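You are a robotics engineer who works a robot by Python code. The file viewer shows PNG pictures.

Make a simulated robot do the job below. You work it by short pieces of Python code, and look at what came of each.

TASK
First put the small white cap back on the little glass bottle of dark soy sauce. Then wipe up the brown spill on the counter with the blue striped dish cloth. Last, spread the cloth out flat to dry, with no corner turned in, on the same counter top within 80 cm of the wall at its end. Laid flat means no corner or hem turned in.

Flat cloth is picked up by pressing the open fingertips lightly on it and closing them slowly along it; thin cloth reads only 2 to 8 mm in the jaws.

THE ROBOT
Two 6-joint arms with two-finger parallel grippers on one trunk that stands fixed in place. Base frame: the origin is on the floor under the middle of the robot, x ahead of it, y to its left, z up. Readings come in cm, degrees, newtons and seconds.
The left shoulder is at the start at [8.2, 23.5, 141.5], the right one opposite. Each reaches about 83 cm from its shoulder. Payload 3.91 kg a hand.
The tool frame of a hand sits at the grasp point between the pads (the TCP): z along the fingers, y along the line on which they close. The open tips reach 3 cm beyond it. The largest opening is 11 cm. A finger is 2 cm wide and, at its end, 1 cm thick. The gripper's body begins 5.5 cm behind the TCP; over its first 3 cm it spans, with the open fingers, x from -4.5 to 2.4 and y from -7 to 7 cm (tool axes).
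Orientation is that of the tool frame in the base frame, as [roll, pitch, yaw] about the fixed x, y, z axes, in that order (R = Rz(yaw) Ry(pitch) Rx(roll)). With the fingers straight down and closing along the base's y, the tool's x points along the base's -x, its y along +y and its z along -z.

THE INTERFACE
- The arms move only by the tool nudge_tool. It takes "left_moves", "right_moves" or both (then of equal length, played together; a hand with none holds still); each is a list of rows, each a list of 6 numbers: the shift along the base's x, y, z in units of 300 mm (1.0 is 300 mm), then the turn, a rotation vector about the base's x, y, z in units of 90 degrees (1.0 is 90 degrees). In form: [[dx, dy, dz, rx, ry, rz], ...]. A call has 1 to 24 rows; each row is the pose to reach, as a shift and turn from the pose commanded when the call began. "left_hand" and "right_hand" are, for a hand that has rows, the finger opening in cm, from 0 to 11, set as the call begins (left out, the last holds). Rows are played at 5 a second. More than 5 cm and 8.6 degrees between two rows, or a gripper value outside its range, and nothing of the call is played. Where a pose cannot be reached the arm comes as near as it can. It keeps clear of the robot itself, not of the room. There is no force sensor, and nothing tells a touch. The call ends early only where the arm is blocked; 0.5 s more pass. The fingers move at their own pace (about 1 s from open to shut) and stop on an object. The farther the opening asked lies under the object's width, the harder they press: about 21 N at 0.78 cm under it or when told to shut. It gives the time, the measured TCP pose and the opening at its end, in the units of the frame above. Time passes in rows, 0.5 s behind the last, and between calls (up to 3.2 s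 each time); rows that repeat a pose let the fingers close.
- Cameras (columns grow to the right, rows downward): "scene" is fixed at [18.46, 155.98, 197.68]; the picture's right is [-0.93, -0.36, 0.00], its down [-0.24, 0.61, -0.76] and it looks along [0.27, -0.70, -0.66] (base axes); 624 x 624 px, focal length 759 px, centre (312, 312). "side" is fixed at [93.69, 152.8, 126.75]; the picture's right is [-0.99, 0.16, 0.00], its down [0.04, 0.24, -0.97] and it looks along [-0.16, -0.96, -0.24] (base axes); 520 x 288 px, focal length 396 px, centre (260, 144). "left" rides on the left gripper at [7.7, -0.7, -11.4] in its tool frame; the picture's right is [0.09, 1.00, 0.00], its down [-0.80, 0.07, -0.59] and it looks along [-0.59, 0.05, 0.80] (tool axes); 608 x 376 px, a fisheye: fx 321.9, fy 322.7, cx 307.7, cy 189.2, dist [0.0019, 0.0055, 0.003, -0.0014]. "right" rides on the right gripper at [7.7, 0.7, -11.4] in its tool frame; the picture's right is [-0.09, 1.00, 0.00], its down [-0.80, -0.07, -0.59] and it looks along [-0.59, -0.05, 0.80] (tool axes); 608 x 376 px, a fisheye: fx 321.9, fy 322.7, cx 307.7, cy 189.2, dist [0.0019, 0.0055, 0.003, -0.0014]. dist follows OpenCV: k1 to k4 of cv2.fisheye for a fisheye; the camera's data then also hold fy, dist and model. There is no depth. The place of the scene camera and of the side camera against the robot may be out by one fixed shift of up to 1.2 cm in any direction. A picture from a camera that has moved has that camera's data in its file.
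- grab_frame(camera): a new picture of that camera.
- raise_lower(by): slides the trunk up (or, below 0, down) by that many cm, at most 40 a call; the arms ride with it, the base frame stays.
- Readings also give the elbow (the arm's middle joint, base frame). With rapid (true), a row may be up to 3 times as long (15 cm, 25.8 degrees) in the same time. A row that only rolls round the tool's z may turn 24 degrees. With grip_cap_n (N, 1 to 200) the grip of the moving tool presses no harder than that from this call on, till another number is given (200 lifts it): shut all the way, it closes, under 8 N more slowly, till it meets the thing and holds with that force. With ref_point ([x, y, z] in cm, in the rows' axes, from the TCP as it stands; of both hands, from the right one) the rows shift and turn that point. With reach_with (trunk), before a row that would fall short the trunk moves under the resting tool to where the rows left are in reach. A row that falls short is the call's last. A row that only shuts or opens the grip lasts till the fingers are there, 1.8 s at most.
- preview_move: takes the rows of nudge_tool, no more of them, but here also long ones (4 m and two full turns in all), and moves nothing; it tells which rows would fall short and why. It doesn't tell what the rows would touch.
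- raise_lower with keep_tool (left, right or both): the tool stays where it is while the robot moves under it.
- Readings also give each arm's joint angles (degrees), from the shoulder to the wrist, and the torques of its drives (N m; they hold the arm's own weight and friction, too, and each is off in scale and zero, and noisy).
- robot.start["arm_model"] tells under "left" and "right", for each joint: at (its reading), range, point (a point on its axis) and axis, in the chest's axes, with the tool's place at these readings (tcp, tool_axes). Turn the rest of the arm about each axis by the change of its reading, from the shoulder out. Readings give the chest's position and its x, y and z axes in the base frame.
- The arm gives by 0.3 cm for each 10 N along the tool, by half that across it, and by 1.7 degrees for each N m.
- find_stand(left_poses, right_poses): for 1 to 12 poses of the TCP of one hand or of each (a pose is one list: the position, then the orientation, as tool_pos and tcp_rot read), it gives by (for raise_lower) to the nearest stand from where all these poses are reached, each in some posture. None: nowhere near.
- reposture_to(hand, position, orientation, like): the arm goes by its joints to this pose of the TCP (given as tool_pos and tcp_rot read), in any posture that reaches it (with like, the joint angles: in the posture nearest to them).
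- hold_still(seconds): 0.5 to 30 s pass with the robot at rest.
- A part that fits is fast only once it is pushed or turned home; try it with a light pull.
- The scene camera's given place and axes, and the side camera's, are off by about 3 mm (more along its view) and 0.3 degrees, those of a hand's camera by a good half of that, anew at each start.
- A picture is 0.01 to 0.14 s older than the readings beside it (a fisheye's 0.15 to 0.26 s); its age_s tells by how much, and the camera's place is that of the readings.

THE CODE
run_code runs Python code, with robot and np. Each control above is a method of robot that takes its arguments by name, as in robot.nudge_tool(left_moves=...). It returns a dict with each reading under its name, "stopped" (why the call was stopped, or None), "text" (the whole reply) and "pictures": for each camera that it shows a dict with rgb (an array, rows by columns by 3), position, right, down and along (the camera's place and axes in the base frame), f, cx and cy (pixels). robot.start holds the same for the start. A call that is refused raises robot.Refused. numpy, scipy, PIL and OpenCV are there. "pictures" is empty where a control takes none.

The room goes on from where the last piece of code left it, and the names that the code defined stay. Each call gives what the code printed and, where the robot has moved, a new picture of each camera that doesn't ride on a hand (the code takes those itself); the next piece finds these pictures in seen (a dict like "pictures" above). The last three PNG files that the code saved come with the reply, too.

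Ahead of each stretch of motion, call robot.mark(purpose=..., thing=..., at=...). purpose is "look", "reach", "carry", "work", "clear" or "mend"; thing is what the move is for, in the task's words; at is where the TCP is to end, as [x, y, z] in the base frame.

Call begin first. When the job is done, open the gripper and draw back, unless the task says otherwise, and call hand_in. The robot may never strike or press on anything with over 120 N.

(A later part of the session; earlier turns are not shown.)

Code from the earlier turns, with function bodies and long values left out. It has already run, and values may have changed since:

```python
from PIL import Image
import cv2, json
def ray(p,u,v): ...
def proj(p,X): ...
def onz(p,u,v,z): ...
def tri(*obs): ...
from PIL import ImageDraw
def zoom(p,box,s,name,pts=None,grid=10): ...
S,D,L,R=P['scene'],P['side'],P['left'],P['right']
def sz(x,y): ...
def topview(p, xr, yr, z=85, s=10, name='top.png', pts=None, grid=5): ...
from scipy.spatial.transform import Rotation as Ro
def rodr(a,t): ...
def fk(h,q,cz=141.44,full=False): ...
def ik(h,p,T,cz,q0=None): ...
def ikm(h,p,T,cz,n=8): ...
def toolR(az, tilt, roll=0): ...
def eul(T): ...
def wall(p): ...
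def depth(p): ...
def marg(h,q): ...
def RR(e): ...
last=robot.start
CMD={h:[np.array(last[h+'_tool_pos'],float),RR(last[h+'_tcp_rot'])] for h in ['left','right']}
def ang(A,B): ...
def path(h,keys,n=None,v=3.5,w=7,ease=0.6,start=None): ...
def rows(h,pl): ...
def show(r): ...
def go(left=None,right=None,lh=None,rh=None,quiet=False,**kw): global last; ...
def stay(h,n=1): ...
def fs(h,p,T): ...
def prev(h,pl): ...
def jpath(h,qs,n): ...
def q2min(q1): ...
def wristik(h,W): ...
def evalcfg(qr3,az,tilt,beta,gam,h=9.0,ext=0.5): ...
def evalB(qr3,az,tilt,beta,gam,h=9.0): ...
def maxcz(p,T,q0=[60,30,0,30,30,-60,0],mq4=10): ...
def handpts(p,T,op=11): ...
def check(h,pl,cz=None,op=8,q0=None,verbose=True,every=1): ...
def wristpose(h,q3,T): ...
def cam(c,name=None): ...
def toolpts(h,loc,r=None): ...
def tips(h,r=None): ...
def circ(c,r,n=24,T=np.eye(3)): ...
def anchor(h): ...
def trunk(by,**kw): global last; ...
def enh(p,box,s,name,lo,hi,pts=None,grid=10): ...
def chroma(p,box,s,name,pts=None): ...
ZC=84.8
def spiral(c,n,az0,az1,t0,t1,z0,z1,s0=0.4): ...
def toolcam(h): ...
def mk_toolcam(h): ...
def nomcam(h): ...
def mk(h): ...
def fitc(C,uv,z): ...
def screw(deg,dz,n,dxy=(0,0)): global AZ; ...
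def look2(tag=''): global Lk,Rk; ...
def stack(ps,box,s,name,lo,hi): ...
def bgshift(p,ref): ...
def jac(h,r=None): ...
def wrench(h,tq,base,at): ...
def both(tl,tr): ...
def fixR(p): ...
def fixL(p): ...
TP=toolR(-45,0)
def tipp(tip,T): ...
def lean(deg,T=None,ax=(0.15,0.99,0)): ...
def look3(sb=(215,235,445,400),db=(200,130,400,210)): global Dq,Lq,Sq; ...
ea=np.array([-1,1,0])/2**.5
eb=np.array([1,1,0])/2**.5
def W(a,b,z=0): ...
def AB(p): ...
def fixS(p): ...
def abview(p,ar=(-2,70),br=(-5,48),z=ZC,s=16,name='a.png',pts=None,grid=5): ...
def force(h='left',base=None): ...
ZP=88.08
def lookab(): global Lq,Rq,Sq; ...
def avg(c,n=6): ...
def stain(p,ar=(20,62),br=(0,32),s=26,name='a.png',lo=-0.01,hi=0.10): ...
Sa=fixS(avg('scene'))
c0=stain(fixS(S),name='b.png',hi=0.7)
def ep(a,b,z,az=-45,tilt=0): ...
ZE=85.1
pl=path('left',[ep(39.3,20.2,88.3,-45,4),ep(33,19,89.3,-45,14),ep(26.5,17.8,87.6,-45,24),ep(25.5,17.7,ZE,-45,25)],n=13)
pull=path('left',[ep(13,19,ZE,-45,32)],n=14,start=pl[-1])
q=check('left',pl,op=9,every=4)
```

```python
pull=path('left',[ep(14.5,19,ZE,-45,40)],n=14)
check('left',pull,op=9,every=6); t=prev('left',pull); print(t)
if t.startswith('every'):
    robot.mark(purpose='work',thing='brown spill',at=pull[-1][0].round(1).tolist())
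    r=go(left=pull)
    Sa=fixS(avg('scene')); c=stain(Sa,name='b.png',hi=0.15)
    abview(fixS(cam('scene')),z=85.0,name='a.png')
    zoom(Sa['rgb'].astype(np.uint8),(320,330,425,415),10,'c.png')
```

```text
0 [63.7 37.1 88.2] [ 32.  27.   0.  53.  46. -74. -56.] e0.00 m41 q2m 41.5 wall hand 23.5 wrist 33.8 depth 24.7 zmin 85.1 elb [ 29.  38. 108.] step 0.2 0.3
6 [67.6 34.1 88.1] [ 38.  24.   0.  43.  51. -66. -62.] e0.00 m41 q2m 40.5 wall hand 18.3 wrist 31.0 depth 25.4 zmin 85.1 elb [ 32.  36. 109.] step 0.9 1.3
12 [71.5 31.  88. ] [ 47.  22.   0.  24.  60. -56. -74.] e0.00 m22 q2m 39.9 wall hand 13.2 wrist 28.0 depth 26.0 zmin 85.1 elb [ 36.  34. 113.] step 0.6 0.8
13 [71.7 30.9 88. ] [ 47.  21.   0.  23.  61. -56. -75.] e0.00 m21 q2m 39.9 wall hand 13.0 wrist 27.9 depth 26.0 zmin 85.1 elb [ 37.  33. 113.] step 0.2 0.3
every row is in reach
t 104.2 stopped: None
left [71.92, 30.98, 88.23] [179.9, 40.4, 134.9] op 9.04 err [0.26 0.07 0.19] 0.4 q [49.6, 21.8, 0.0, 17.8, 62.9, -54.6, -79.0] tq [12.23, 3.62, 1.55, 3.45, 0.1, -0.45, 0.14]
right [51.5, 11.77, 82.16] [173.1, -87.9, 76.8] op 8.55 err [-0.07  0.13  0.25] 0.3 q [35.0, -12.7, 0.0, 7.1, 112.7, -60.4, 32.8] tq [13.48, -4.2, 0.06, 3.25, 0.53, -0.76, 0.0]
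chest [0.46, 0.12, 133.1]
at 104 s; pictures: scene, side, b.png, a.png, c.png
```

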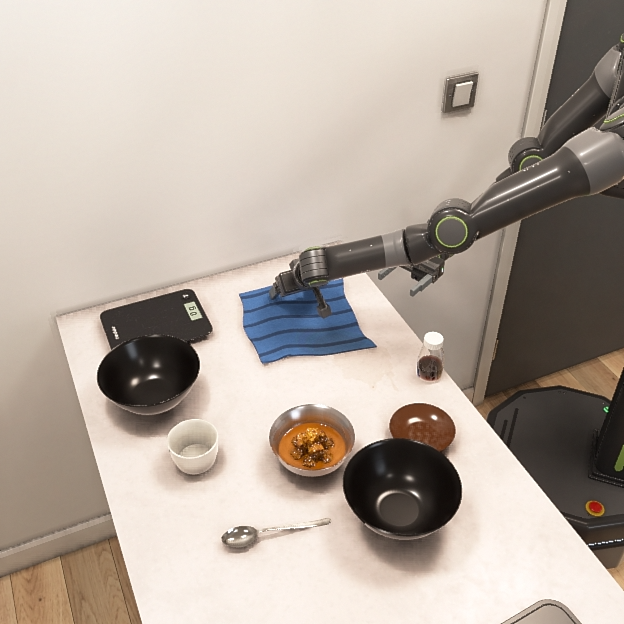

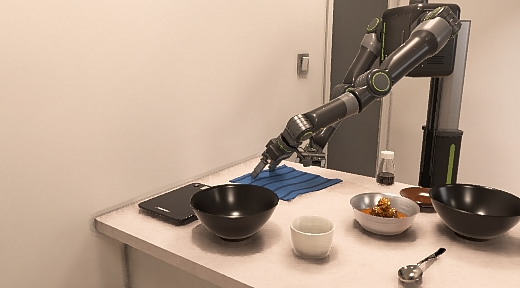

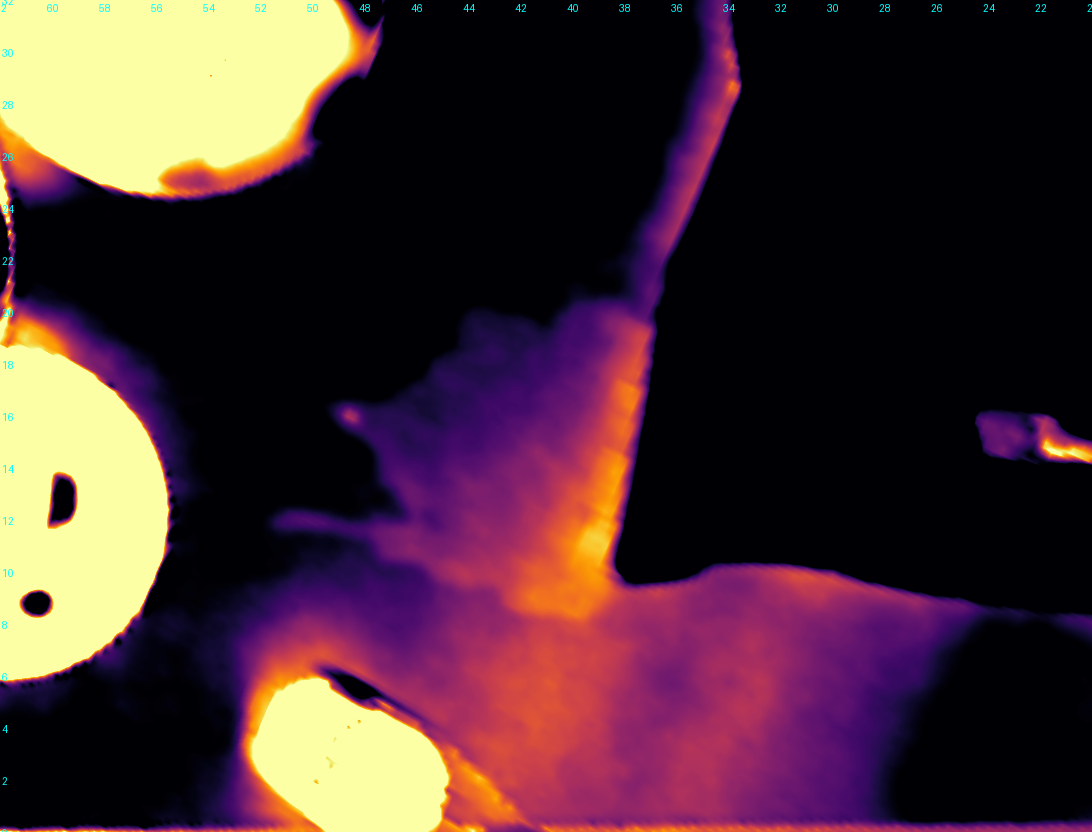

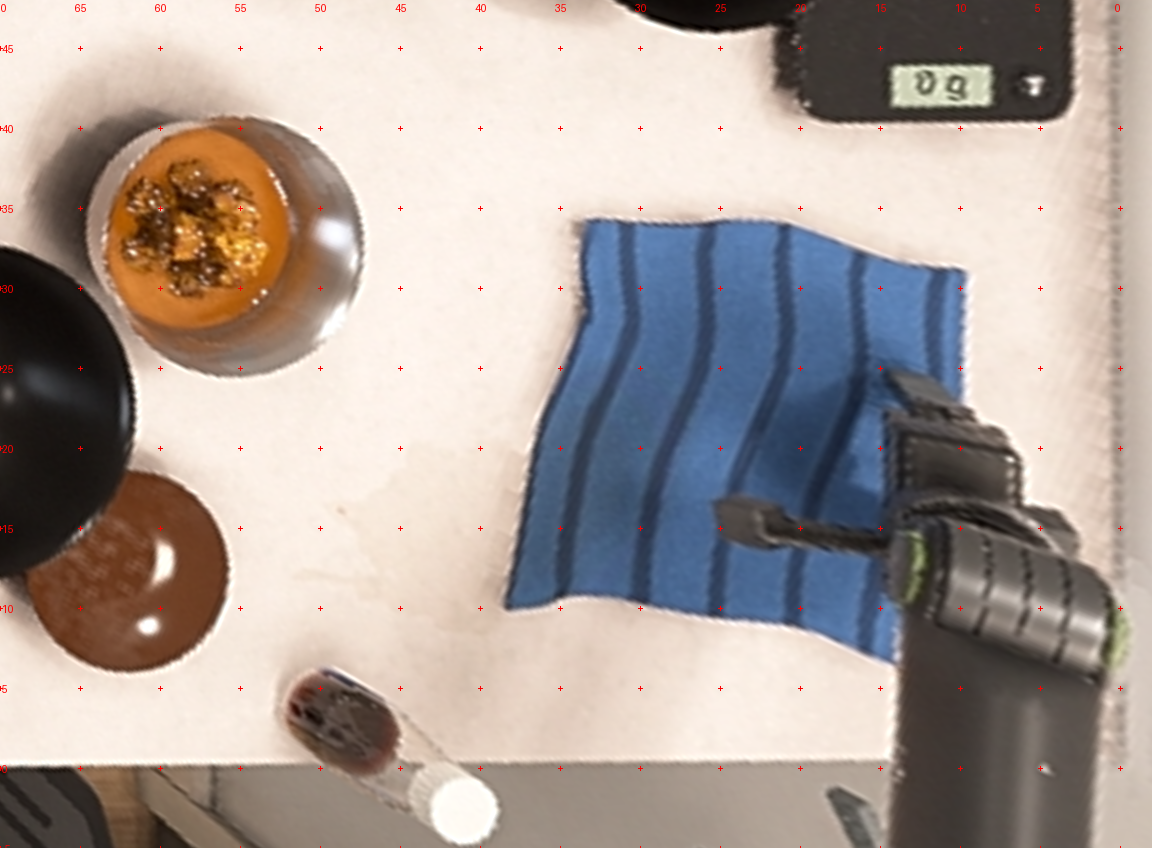

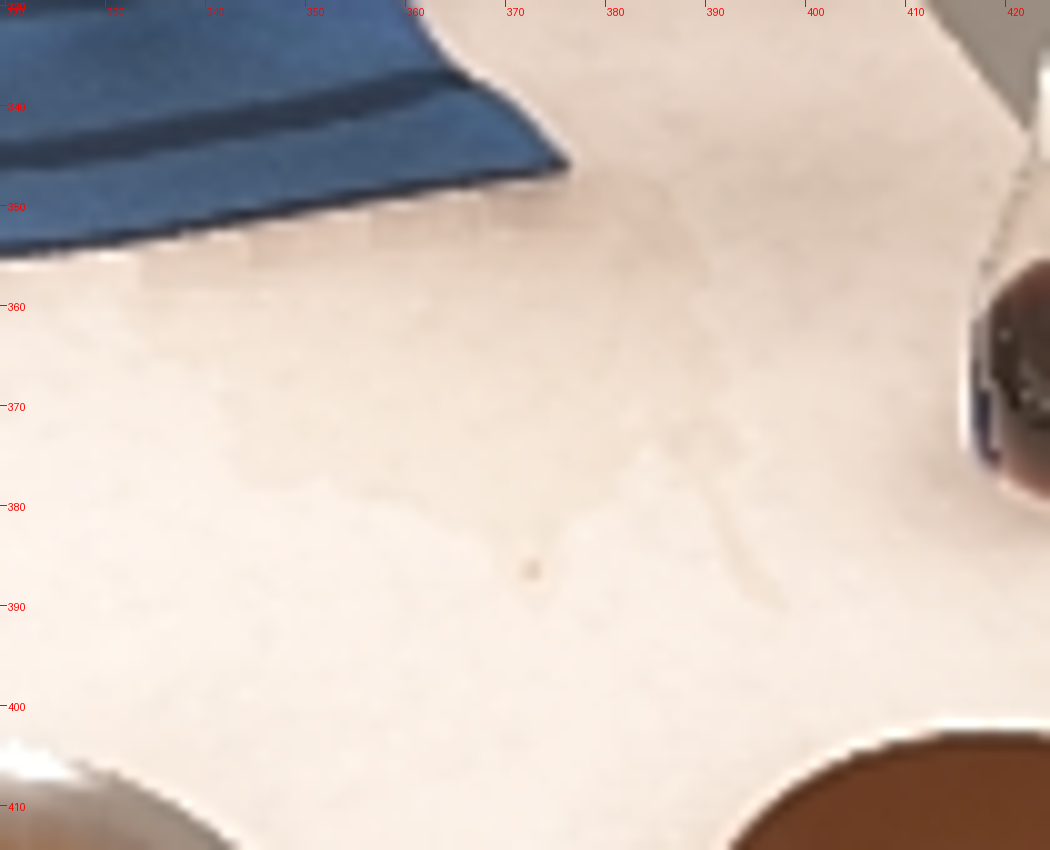

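```python
def stain2(p,ar=(28,58),br=(2,28),s=36,name='a.png',hi=0.07,ref=None):
    As=np.arange(ar[1],ar[0],-1/s); Bs=np.arange(br[1],br[0],-1/s); Bm,Am=np.meshgrid(Bs,As,indexing='ij')
    uv=proj(p,W(Am,Bm,np.full_like(Am,ZC))).astype(np.float32)
    im=cv2.remap(p['rgb'].astype(np.float32),uv[...,0],uv[...,1],cv2.INTER_LINEAR)+1
    lg=np.log(im); c=lg[...,1]-lg[...,2]; l=lg[...,0]
    m=(im[...,0]>170)&(c>0)&(c<0.15)&(((Bm<7.5)&(Am<44))|((Bm>21.5)&(Am>39)&(Am<47))|((Am>52.5)&(Am<54.5)&(Bm<22)&(Bm>8)))
    k=np.polyfit(l[m],c[m],2); d_=c-np.polyval(k,l)
    g=(np.clip((d_+0.005)/hi,0,1)*255).astype(np.uint8); col=cv2.applyColorMap(g,cv2.COLORMAP_INFERNO)[...,::-1]
    I=Image.fromarray(col.copy()); d=ImageDraw.Draw(I)
    for b in range(br[0],br[1]+1,2): d.text((2,(br[1]-b)*s-5),str(b),fill='cyan')
    for a in range(ar[0],ar[1]+1,2): d.text(((ar[1]-a)*s-5,2),str(a),fill='cyan')
    I.save(name)
    return lambda a,b,r=0.8: (float(d_[(np.hypot(Am-a,Bm-b)<r)].mean()), im[(np.hypot(Am-a,Bm-b)<r)].mean(0))
Sa=fixS(avg('scene',12))
f=stain2(Sa,name='a.png',hi=0.05)
for ab in [(41,11),(41,15),(41,18),(44,12),(44,15),(44,18),(46.5,15),(50,18),(44,23)]: print(ab,f(*ab))
f0=stain2(fixS(S),name='b.png',hi=0.6); print('orig',f0(42,16),f0(50,20))
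Sa1=Sa
```

```text
(41, 11) (0.0323259179061516, array([228.49, 205.87, 188.31], dtype=float32))
(41, 15) (0.018047927328776723, array([240.  , 222.11, 205.97], dtype=float32))
(41, 18) (0.006880274940889575, array([246.27, 230.85, 216.42], dtype=float32))
(44, 12) (0.018994743048035553, array([241.29, 223.02, 206.6 ], dtype=float32))
(44, 15) (0.008753631740219668, array([246.35, 230.94, 216.09], dtype=float32))
(44, 18) (0.0020713779008038986, array([249.29, 235.13, 221.47], dtype=float32))
(46.5, 15) (0.0060708086329692625, array([248.28, 233.57, 219.12], dtype=float32))
(50, 18) (-0.017663662305367204, array([253.15, 241.87, 232.31], dtype=float32))
(44, 23) (-0.023693230740324717, array([254.7 , 244.49, 236.23], dtype=float32))
orig (0.3611569681252306, array([211.41, 140.24,  93.63], dtype=float32)) (0.01787438883524132, array([242.32, 226.27, 212.69], dtype=float32))
at 104 s; pictures: a.png, b.png
```

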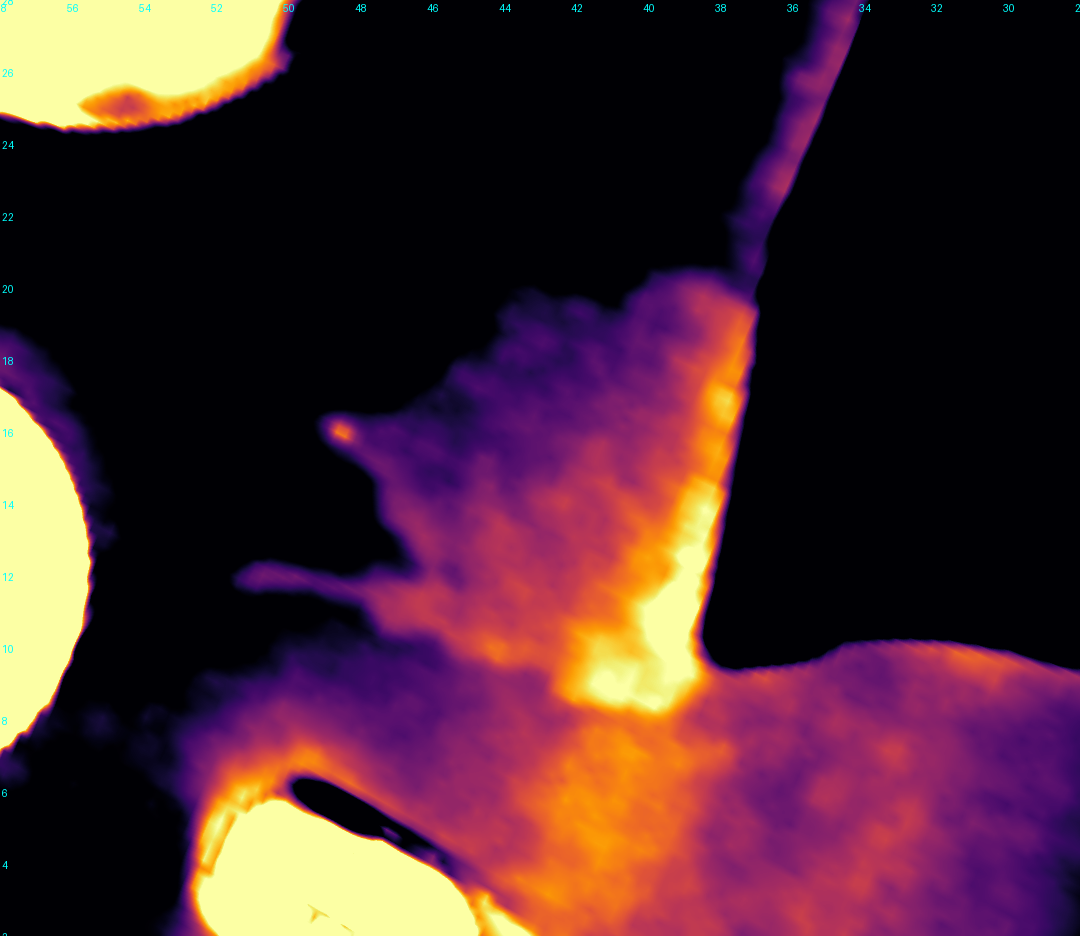

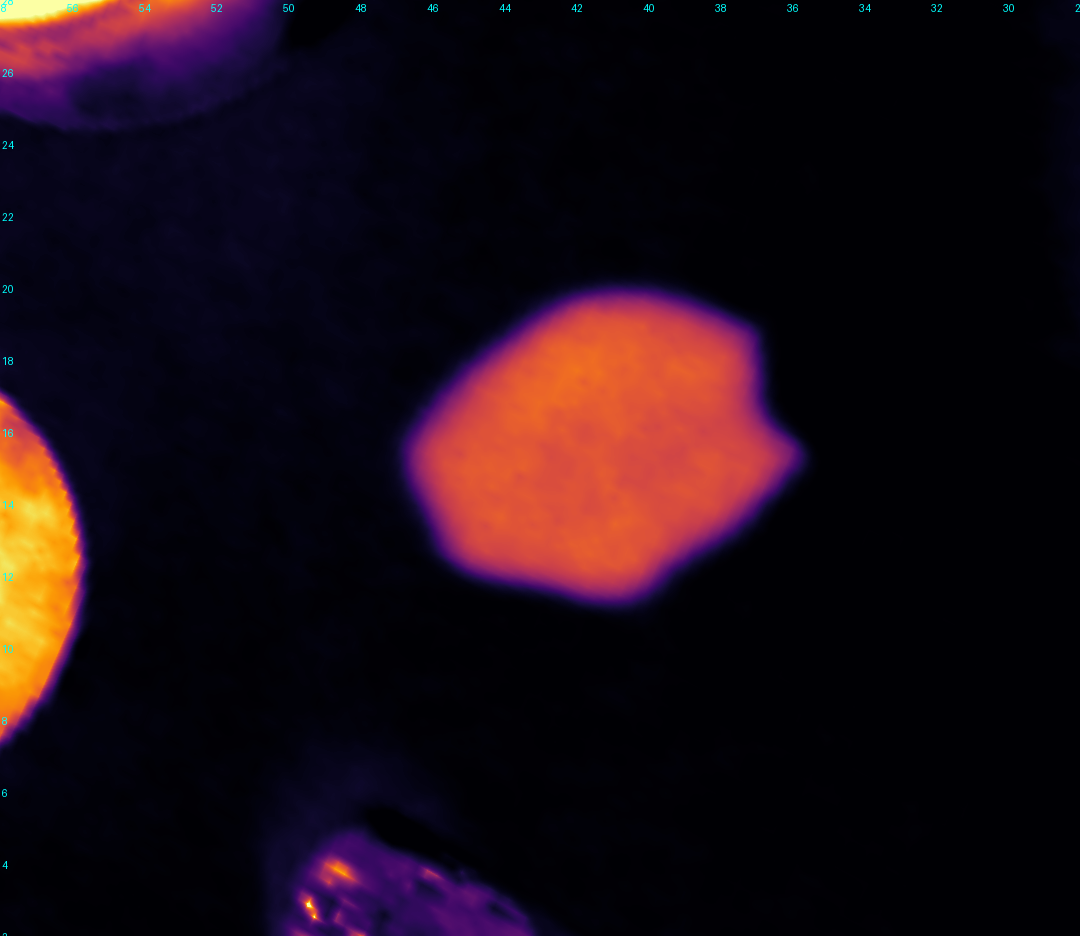

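```python
C0=np.array([23.8,20.5]); r0=np.array([14.5,19])-C0
def orbit(th,c,tilt,z=ZE):
    t=np.radians(th); rw=r0[0]*ea+r0[1]*eb
    rw=Ro.from_euler('z',t).apply(rw); ab=c+np.array([rw@ea,rw@eb])
    return ep(ab[0],ab[1],z,-45+th,tilt)
ths=[2.5,8,15,22.5,30,37.5,45,52.5,60,67.5,75,82.5,90]
ths2=[96,103.5,111,118.5,126,133.5,141,148.5,156,163.5,171,177,180]
f=lambda th: orbit(th,C0+np.array([4.0,-0.8])*th/180,np.interp(th,[0,90,180],[40,33,15]))
pl=[f(t) for t in ths]; pl2=[f(t) for t in ths2]
q=check('left',pl+pl2,op=9,every=4); t=prev('left',(pl+pl2)[1::2]); print(t)
if t.startswith('every'):
    robot.mark(purpose='work',thing='blue striped dish cloth',at=pl2[-1][0].round(1).tolist())
    r=go(left=pl); lookab()
```

```text
0 [71.9 31.1 88. ] [ 46.  21.   0.  25.  59. -55. -72.] e0.00 m23 q2m 39.6 wall hand 12.7 wrist 27.8 depth 26.3 zmin 85.1 elb [ 36.  33. 113.] step 0.3 2.5
4 [74.  34.5 88.1] [ 44.  20.   0.  33.  39. -44. -33.] e0.00 m31 q2m 37.7 wall hand 11.5 wrist 26.6 depth 29.3 zmin 85.1 elb [ 35.  33. 111.] step 1.1 7.5
8 [74.3 39.2 88.1] [ 46.  19.   0.  30.  12. -42.  11.] e0.00 m28 q2m 37.1 wall hand 13.6 wrist 25.1 depth 31.7 zmin 85.1 elb [ 36.  32. 112.] step 1.2 7.5
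12 [72.3 43.8 88.2] [ 52.  19.   0.  19.  -7. -48.  49.] e0.00 m17 q2m 38.3 wall hand 17.3 wrist 24.3 depth 31.1 zmin 85.1 elb [ 38.  31. 115.] step 1.3 7.5
16 [68.7 47.2 88.2] [ 58.  21.   0.   7.  -9. -55.  73.] e0.58 m5 q2m 41.7 wall hand 20.0 wrist 25.6 depth 33.0 zmin 85.1 elb [ 40.  32. 118.] step 1.4 7.6
20 [63.5 48.8 88.3] [ 57.  24.   0.   7.  -2. -68.  95.] e0.20 m5 q2m 44.7 wall hand 21.8 wrist 28.4 depth 32.0 zmin 85.1 elb [ 40.  34. 119.] step 1.4 7.6
24 [58.4 48.  88.3] [ 58.  27.   0.   2.   7. -75. 117.] e1.53 m0 q2m 47.3 wall hand 24.6 wrist 31.1 depth 28.7 zmin 85.1 elb [ 40.  35. 120.] step 1.1 6.1
25 [57.9 47.8 88.3] [ 58.  27.   0.   2.   8. -76. 119.] e1.79 m0 q2m 47.5 wall hand 25.0 wrist 31.4 depth 28.2 zmin 85.1 elb [ 40.  35. 120.] step 0.5 3.1
left hand would fall short: row 7, 8, 9, 10, 11 (row 7: the arm is stretched; short by 0.6 cm and 3.0 degrees; another posture of the arm reaches the last pose; with reach_with the robot looks for a place from which the rows are in reach)
at 104 s; pictures: scene, side
```

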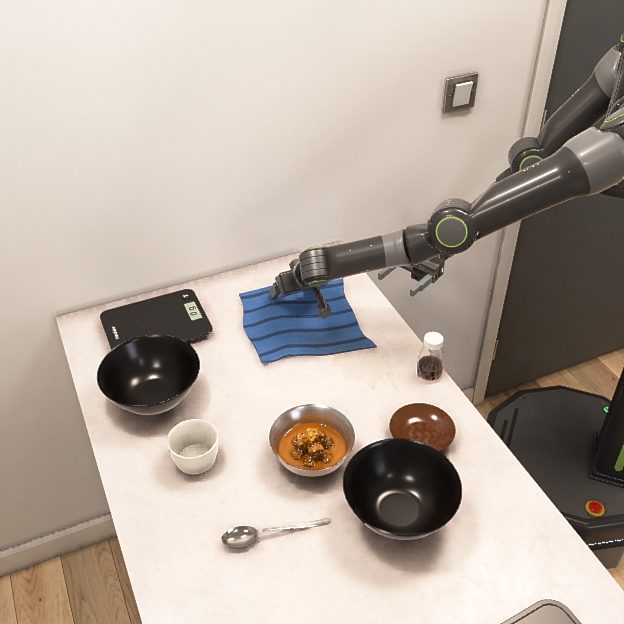

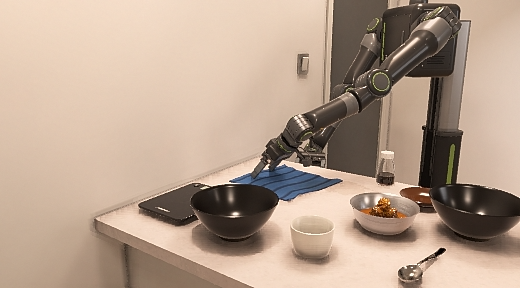

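```python
f=lambda th: orbit(th,C0+np.array([6.5*th/180,-2.0*min(1,th/100)]),np.interp(th,[0,90,135,180],[40,33,20,4]))
pl=[f(t) for t in ths]; pl2=[f(t) for t in ths2]
q=check('left',pl+pl2,op=9,every=3); t=prev('left',(pl+pl2)[1::2]); print(t)
if t.startswith('every'):
    robot.mark(purpose='work',thing='blue striped dish cloth',at=pl2[-1][0].round(1).tolist())
    r=go(left=pl); lookab()
```

```text
0 [71.9 31.1 88. ] [ 46.  21.   0.  25.  59. -55. -71.] e0.00 m23 q2m 39.6 wall hand 12.8 wrist 27.8 depth 26.2 zmin 85.1 elb [ 36.  33. 112.] step 0.3 2.5
3 [73.1 33.4 88.1] [ 42.  20.   0.  35.  44. -48. -43.] e0.00 m33 q2m 37.8 wall hand 11.9 wrist 27.3 depth 27.9 zmin 85.1 elb [ 35.  33. 110.] step 1.0 7.5
6 [73.5 36.7 88.1] [ 41.  19.   0.  38.  24. -45.  -9.] e0.00 m36 q2m 36.6 wall hand 12.8 wrist 26.5 depth 30.1 zmin 85.1 elb [ 34.  33. 110.] step 1.2 7.5
9 [72.6 40.3 88.1] [ 42.  19.   0.  38.   5. -48.  22.] e0.00 m36 q2m 36.4 wall hand 15.6 wrist 25.8 depth 30.8 zmin 85.1 elb [ 34.  33. 110.] step 1.3 7.5
12 [70.5 43.7 88.2] [ 44.  19.   0.  35.  -6. -56.  48.] e0.00 m33 q2m 36.9 wall hand 18.5 wrist 25.5 depth 29.7 zmin 85.1 elb [ 35.  33. 111.] step 1.4 7.5
15 [67.7 46.6 88.2] [ 48.  21.   0.  28.  -5. -64.  64.] e0.00 m26 q2m 39.9 wall hand 20.8 wrist 26.5 depth 31.4 zmin 85.1 elb [ 37.  33. 113.] step 1.5 7.8
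18 [63.9 48.9 88.3] [ 48.  25.   0.  27.   1. -74.  81.] e0.00 m25 q2m 43.3 wall hand 23.4 wrist 29.3 depth 31.4 zmin 85.1 elb [ 37.  35. 114.] step 1.5 7.8
21 [59.5 49.8 88.2] [ 41.  29.   0.  38.  13. -85.  98.] e0.00 m30 q2m 46.3 wall hand 26.0 wrist 33.8 depth 30.6 zmin 85.1 elb [ 33.  38. 112.] step 1.5 8.0
24 [55.7 49.  88.1] [ 32.  32.   0.  53.  25. -92. 121.] e0.00 m23 q2m 47.0 wall hand 29.2 wrist 38.1 depth 27.6 zmin 85.1 elb [ 29.  41. 109.] step 1.1 6.4
25 [55.2 48.7 88.1] [ 30.  33.   0.  55.  27. -92. 124.] e0.00 m23 q2m 46.9 wall hand 29.6 wrist 38.6 depth 27.0 zmin 85.1 elb [ 28.  41. 109.] step 0.5 3.2
every row is in reach
t 107.1 stopped: None
left [70.78, 43.7, 88.38] [-180.0, 33.3, -135.3] op 9.0 err [ 0.31 -0.    0.22] 0.4 q [44.1, 19.4, 0.0, 34.4, -6.0, -54.8, 47.4] tq [12.28, 4.93, 1.33, 3.98, 0.07, -0.33, 0.27]
right [51.5, 11.67, 82.08] [173.4, -87.8, 76.6] op 8.55 err [-0.07  0.03  0.17] 0.3 q [35.0, -12.8, 0.0, 7.1, 112.7, -60.4, 32.8] tq [13.31, -4.03, -0.2, 3.77, 0.53, -0.76, 0.02]
chest [0.5, 0.06, 133.04]
at 107 s; pictures: scene, side, a.png, b.png, c.png
```

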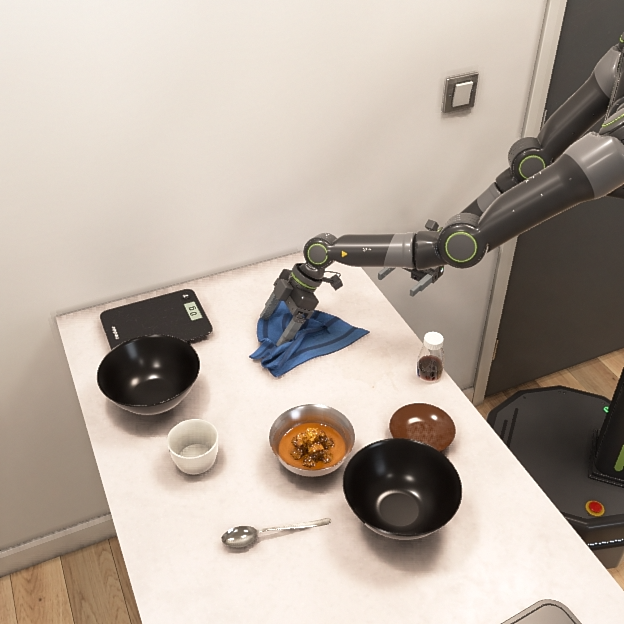

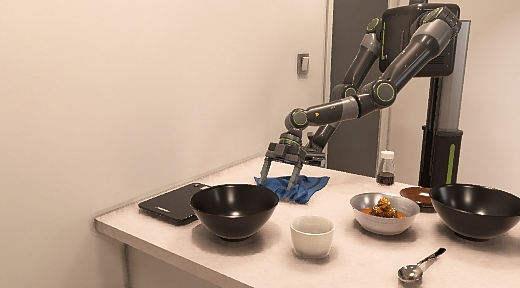

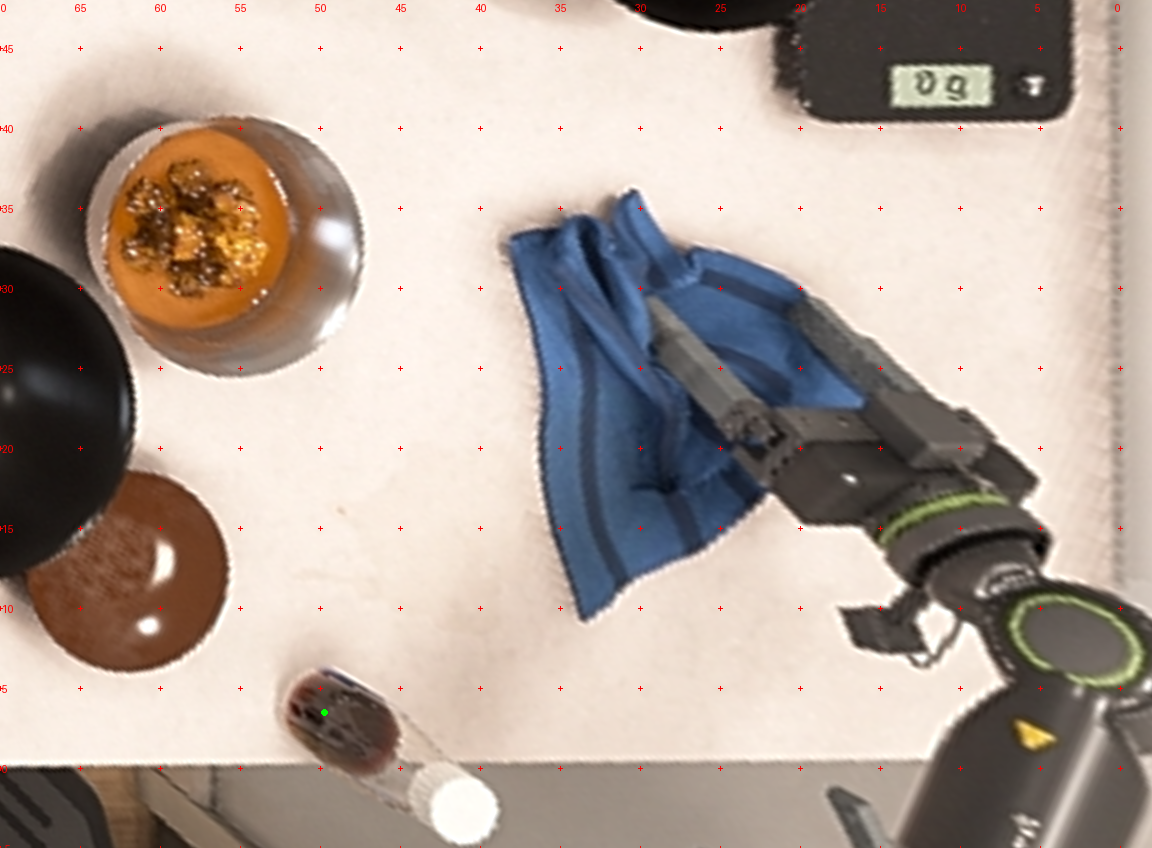

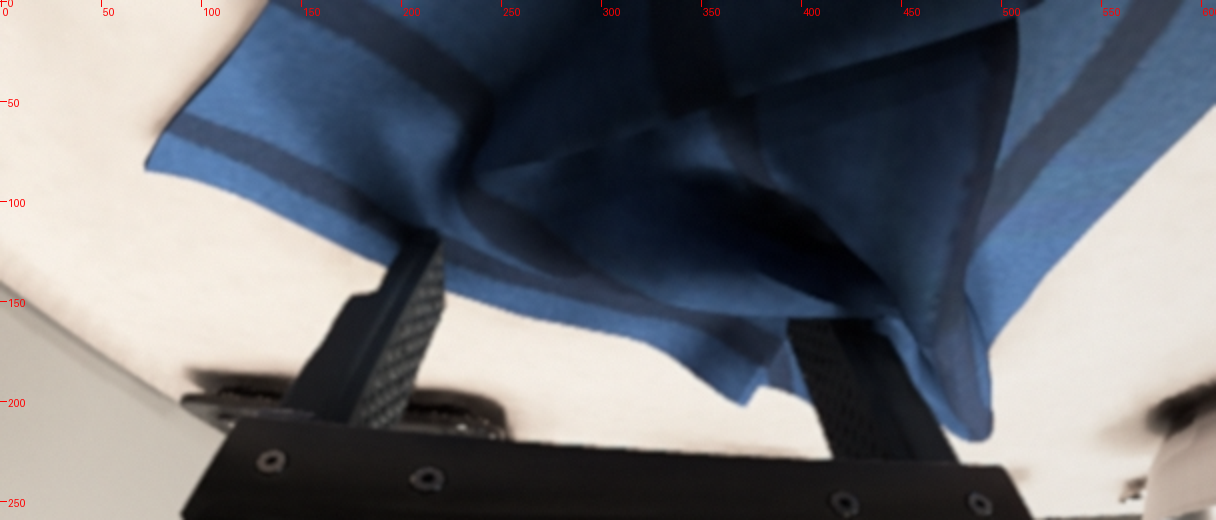

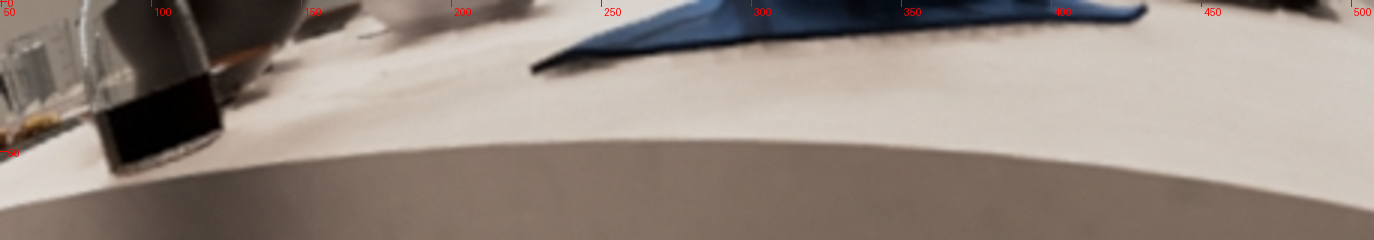

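```python
Sa2=fixS(avg('scene',12))
back=[]
for th in [86,79,71.5,64,56.5,49,41.5,34,26.5,19,12,6,2,0]:
    back.append(orbit(th,C0+np.array([6.5*th/180*(th/90),-2.0*min(1,th/100)]),np.interp(th,[0,90],[42,33])))
check('left',back,op=9,every=4); t=prev('left',back); print(t)
if t.startswith('every'):
    robot.mark(purpose='mend',thing='blue striped dish cloth',at=back[-1][0].round(1).tolist())
    r=go(left=back)
    Sa3=fixS(avg('scene',12))
    abview(fixS(cam('scene')),z=85.0,name='a.png')
    ims=[np.array(Image.fromarray(np.clip((p['rgb'][330:410,320:420]-170)/85*255,0,255).astype(np.uint8)).resize((500,400),Image.BICUBIC)) for p in [Sa1,Sa2,Sa3]]
    Image.fromarray(np.hstack(ims)).save('b.png')
    zoom(cam('right'),(50,0,508,80),3,'c.png',grid=50)
```

```text
0 [71.  43.  88.2] [ 43.  19.   0.  36.  -5. -54.  44.] e0.00 m34 q2m 36.7 wall hand 17.8 wrist 25.4 depth 30.0 zmin 85.1 elb [ 35.  32. 111.] step 0.9 4.0
4 [73.7 38.  88.1] [ 42.  18.   0.  37.  13. -44.   8.] e0.00 m35 q2m 35.9 wall hand 13.2 wrist 25.4 depth 30.7 zmin 85.1 elb [ 35.  32. 110.] step 1.3 7.5
8 [73.7 33.5 88.1] [ 42.  20.   0.  35.  42. -45. -38.] e0.00 m33 q2m 37.2 wall hand 11.3 wrist 26.9 depth 28.4 zmin 85.1 elb [ 34.  33. 110.] step 1.0 7.5
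12 [71.8 31.1 88. ] [ 46.  22.   0.  25.  62. -54. -74.] e0.00 m23 q2m 39.7 wall hand 12.8 wrist 28.4 depth 26.2 zmin 85.1 elb [ 36.  34. 112.] step 0.5 4.0
13 [71.6 31.  88. ] [ 46.  22.   0.  24.  63. -55. -77.] e0.00 m22 q2m 40.0 wall hand 13.0 wrist 28.5 depth 26.0 zmin 85.1 elb [ 36.  34. 113.] step 0.2 2.0
every row is in reach
t 110.7 stopped: None
left [71.98, 31.18, 88.07] [-179.9, 42.6, 135.1] op 9.0 err [0.39 0.2  0.07] 0.6 q [49.0, 22.1, 0.0, 17.7, 66.3, -54.0, -81.2] tq [11.53, 3.9, 1.64, 3.75, 0.01, -0.35, 0.21]
right [51.48, 11.65, 82.09] [173.1, -87.8, 76.7] op 8.55 err [-0.09  0.01  0.18] 0.4 q [35.0, -12.7, 0.0, 7.1, 112.7, -60.4, 32.8] tq [13.4, -3.8, 0.21, 3.37, 0.6, -0.67, 0.01]
chest [0.46, 0.07, 133.04]
at 111 s; pictures: scene, side, a.png, b.png, c.png
```

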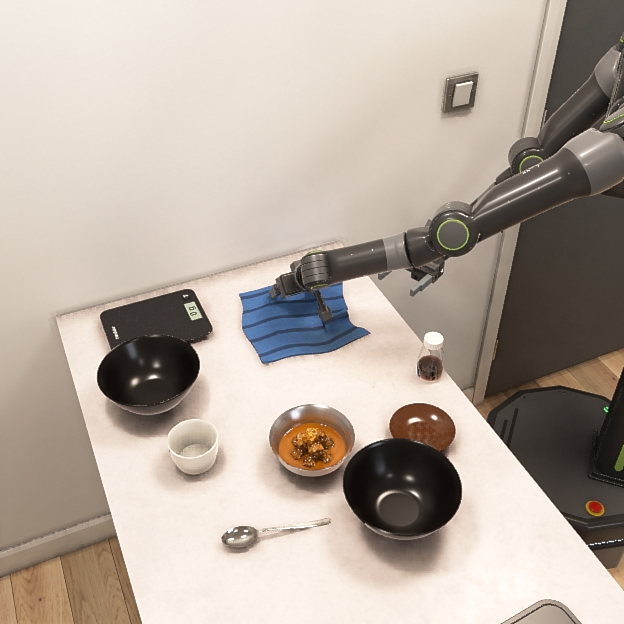

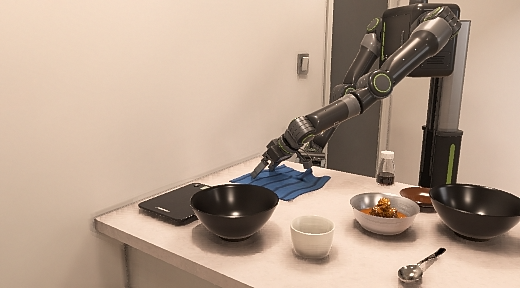

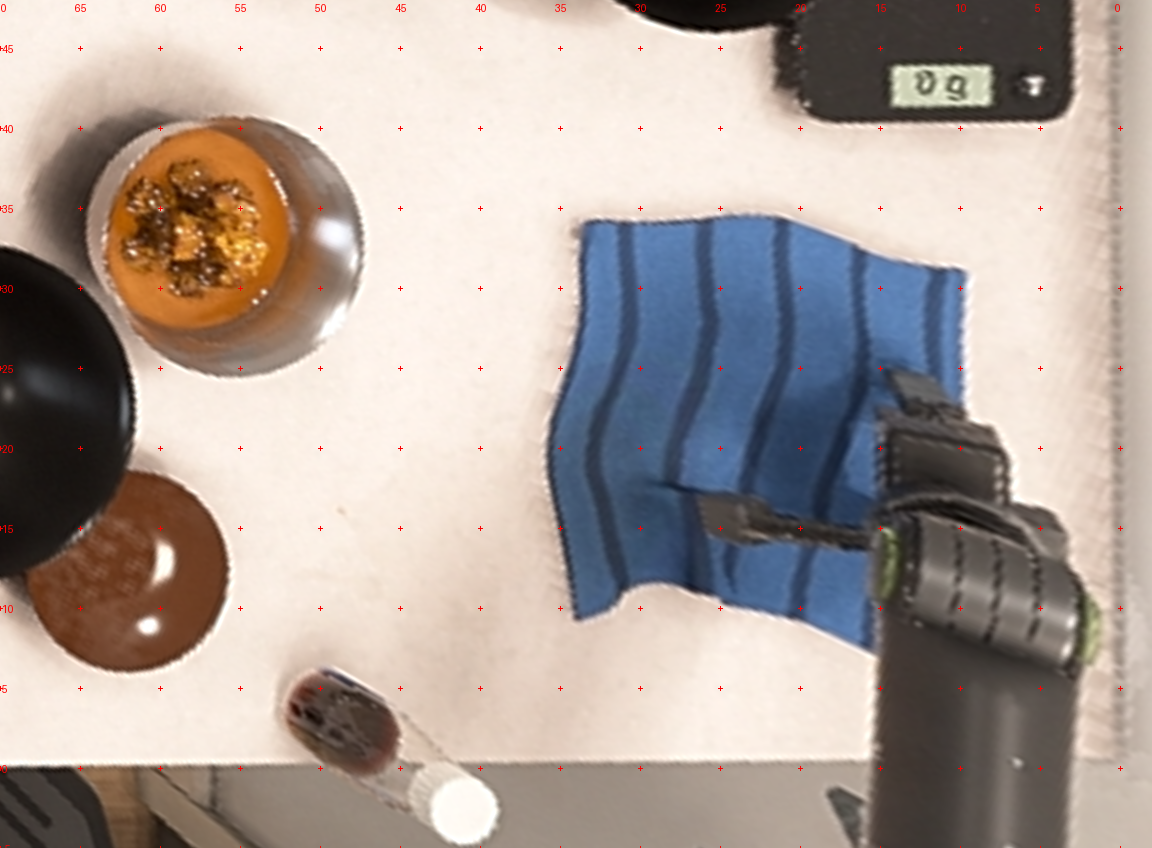

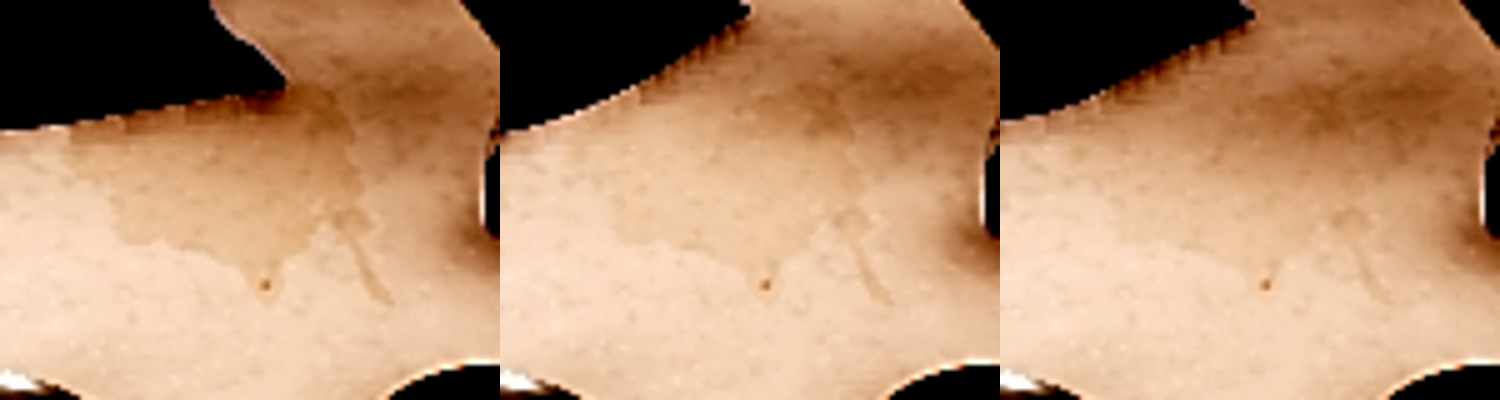

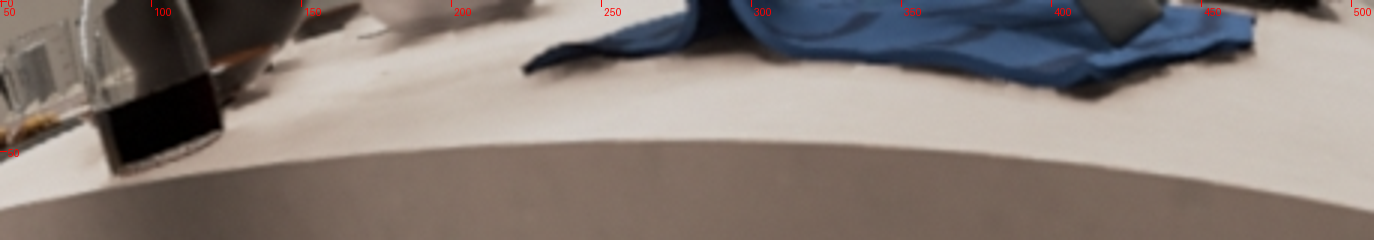

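```python
import inspect
print(CMD)
print({k:v for k,v in last.items() if k not in('pictures','text')})
lookab()
```

```text
{'left': [array([71.59, 30.98, 88.  ]), array([[-0.53,  0.71,  0.47],
       [ 0.53,  0.71, -0.47],
       [-0.67,  0.  , -0.74]])], 'right': [array([51.57, 11.64, 81.91]), array([[ 0.01,  0.94,  0.34],
       [ 0.03, -0.34,  0.94],
       [ 1.  , -0.  , -0.03]])]}
{'stopped': None, 'clock': 110.7, 'left_tool_pos': [71.98, 31.18, 88.07], 'left_tcp_rot': [-179.9, 42.6, 135.1], 'left_opening': 9.0, 'left_joint angles': [49.0, 22.1, 0.0, 17.7, 66.3, -54.0, -81.2], 'left_joint torques': [11.53, 3.9, 1.64, 3.75, 0.01, -0.35, 0.21], 'left_elbow': [36.85, 33.09, 114.13], 'right_tool_pos': [51.48, 11.65, 82.09], 'right_tcp_rot': [173.1, -87.8, 76.7], 'right_opening': 8.55, 'right_joint angles': [35.0, -12.7, 0.0, 7.1, 112.7, -60.4, 32.8], 'right_joint torques': [13.4, -3.8, 0.21, 3.37, 0.6, -0.67, 0.01], 'right_elbow': [28.55, -14.23, 105.85], "left joints allow a turn about the tool's z of": [90.0, -250.0], 'trunk travel left (down, up)': [-82.5, 11.5], 'chest position': [0.46, 0.07, 133.04], 'chest axes': [[1.0, 0.0, -0.0038], [0.0, 1.0, -0.001], [0.0038, 0.001, 1.0]]}
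at 111 s; pictures: a.png, b.png, c.png
```

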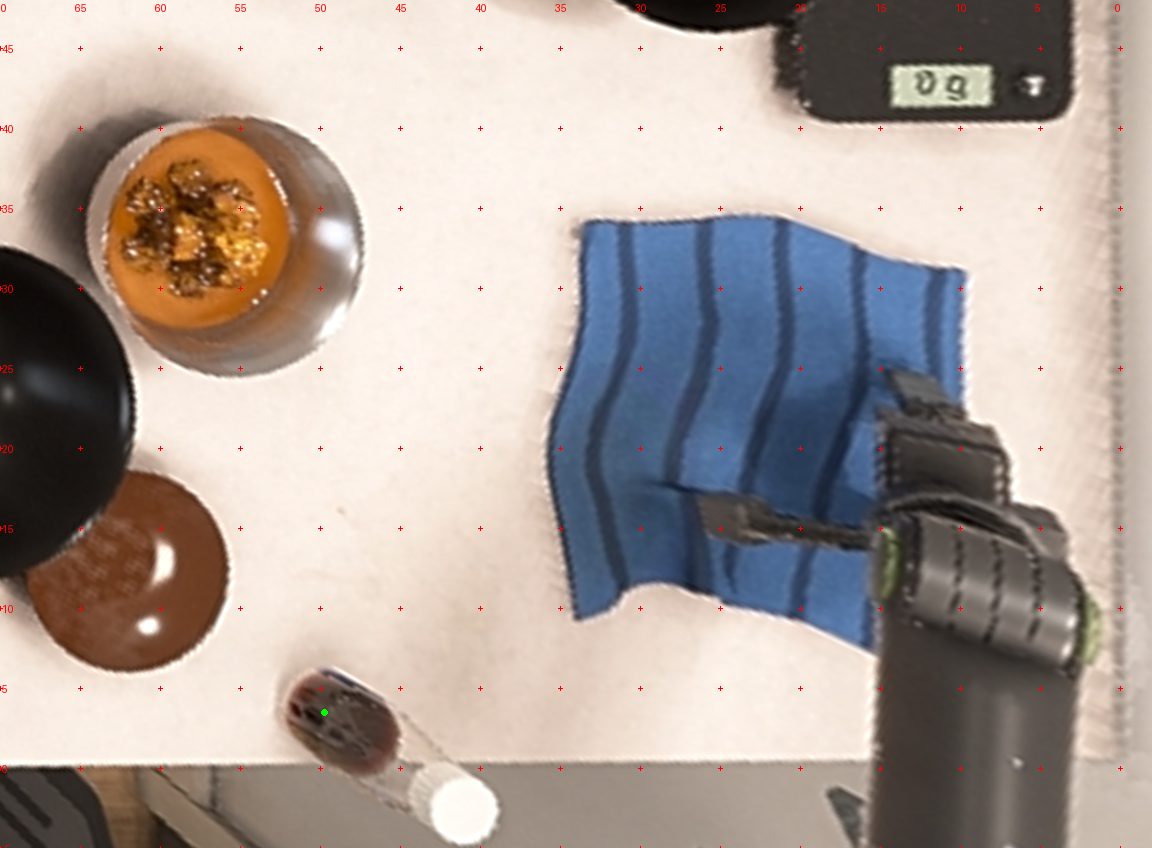

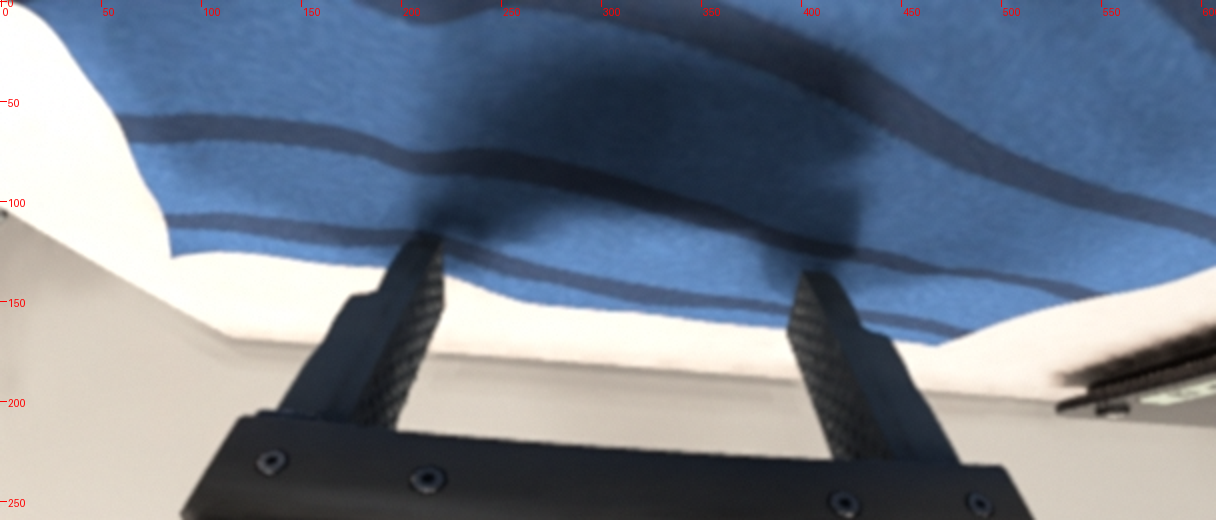

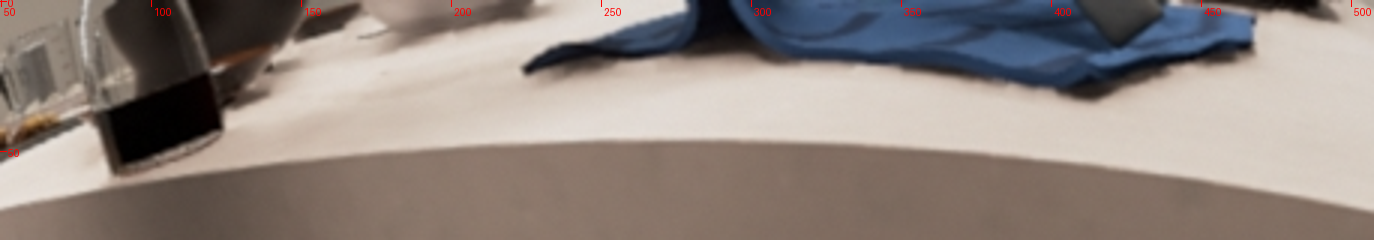

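```python
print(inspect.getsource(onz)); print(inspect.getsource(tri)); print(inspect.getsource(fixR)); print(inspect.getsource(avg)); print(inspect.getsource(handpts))
Sq=fixS(avg('scene',6)); Rq=avg('right',4); Dq=avg('side',6)
abview(Sq,ar=(18,44),br=(3,26),z=85.0,s=40,name='a.png',grid=2)
zoom(Rq,(210,0,350,45),9,'b.png',grid=10)
zoom(Dq,(270,150,380,200),11,'c.png',grid=10)
for q in [(34,9.3,85),(14,6.5,85),(9.7,31,85),(33.5,34.3,85),(30,11,85),(26,10.5,85)]:
    print(q,proj(Rq,W(*q)).round(1),proj(Dq,W(*q)).round(1))
```

```text
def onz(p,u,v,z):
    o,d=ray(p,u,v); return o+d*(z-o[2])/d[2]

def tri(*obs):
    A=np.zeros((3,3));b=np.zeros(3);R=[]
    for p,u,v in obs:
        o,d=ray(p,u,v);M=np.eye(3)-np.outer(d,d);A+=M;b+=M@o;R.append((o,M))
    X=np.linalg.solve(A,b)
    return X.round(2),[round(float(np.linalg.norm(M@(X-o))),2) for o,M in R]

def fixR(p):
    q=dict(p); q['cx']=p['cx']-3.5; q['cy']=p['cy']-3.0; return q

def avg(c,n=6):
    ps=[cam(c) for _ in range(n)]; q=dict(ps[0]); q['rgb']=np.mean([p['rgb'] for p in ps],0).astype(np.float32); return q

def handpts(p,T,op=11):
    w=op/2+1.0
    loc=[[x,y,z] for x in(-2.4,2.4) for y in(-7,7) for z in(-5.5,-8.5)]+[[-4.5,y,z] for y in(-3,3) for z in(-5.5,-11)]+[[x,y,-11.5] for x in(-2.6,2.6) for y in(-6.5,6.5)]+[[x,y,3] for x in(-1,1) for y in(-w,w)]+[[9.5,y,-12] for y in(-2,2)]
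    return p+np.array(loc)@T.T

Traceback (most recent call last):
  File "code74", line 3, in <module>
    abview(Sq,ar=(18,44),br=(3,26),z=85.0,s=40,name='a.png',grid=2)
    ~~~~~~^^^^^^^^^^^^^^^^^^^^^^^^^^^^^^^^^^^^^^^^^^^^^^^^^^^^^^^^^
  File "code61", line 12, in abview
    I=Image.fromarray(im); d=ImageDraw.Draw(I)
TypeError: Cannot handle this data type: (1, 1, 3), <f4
at 111 s; pictures: none, as the robot has not moved
```

```python
def u8(p):
    q=dict(p); q['rgb']=np.clip(p['rgb'],0,255).astype(np.uint8); return q
Sq=u8(Sq);Rq=u8(Rq);Dq=u8(Dq)
abview(Sq,ar=(18,44),br=(3,26),z=85.0,s=40,name='a.png',grid=2)
zoom(Rq,(210,0,350,45),9,'b.png',grid=10)
zoom(Dq,(270,150,380,200),11,'c.png',grid=10)
for q in [(34,9.3,85),(14,6.5,85),(9.7,31,85),(33.5,34.3,85),(30,11,85),(26,10.5,85)]:
    print(q,proj(Rq,W(*q)).round(1),proj(Dq,W(*q)).round(1))
```

```text
(34, 9.3, 85) [227.2  28.2] [330.  179.4]
(14, 6.5, 85) [418.   36.2] [282.3 166.6]
(9.7, 31, 85) [467.3   9.6] [228.7 182.9]
(33.5, 34.3, 85) [321.2  -0.8] [287.7 203.3]
(30, 11, 85) [266.7  22.8] [316.5 178.4]
(26, 10.5, 85) [298.7  22.4] [306.4 175.7]
at 111 s; pictures: a.png, b.png, c.png
```

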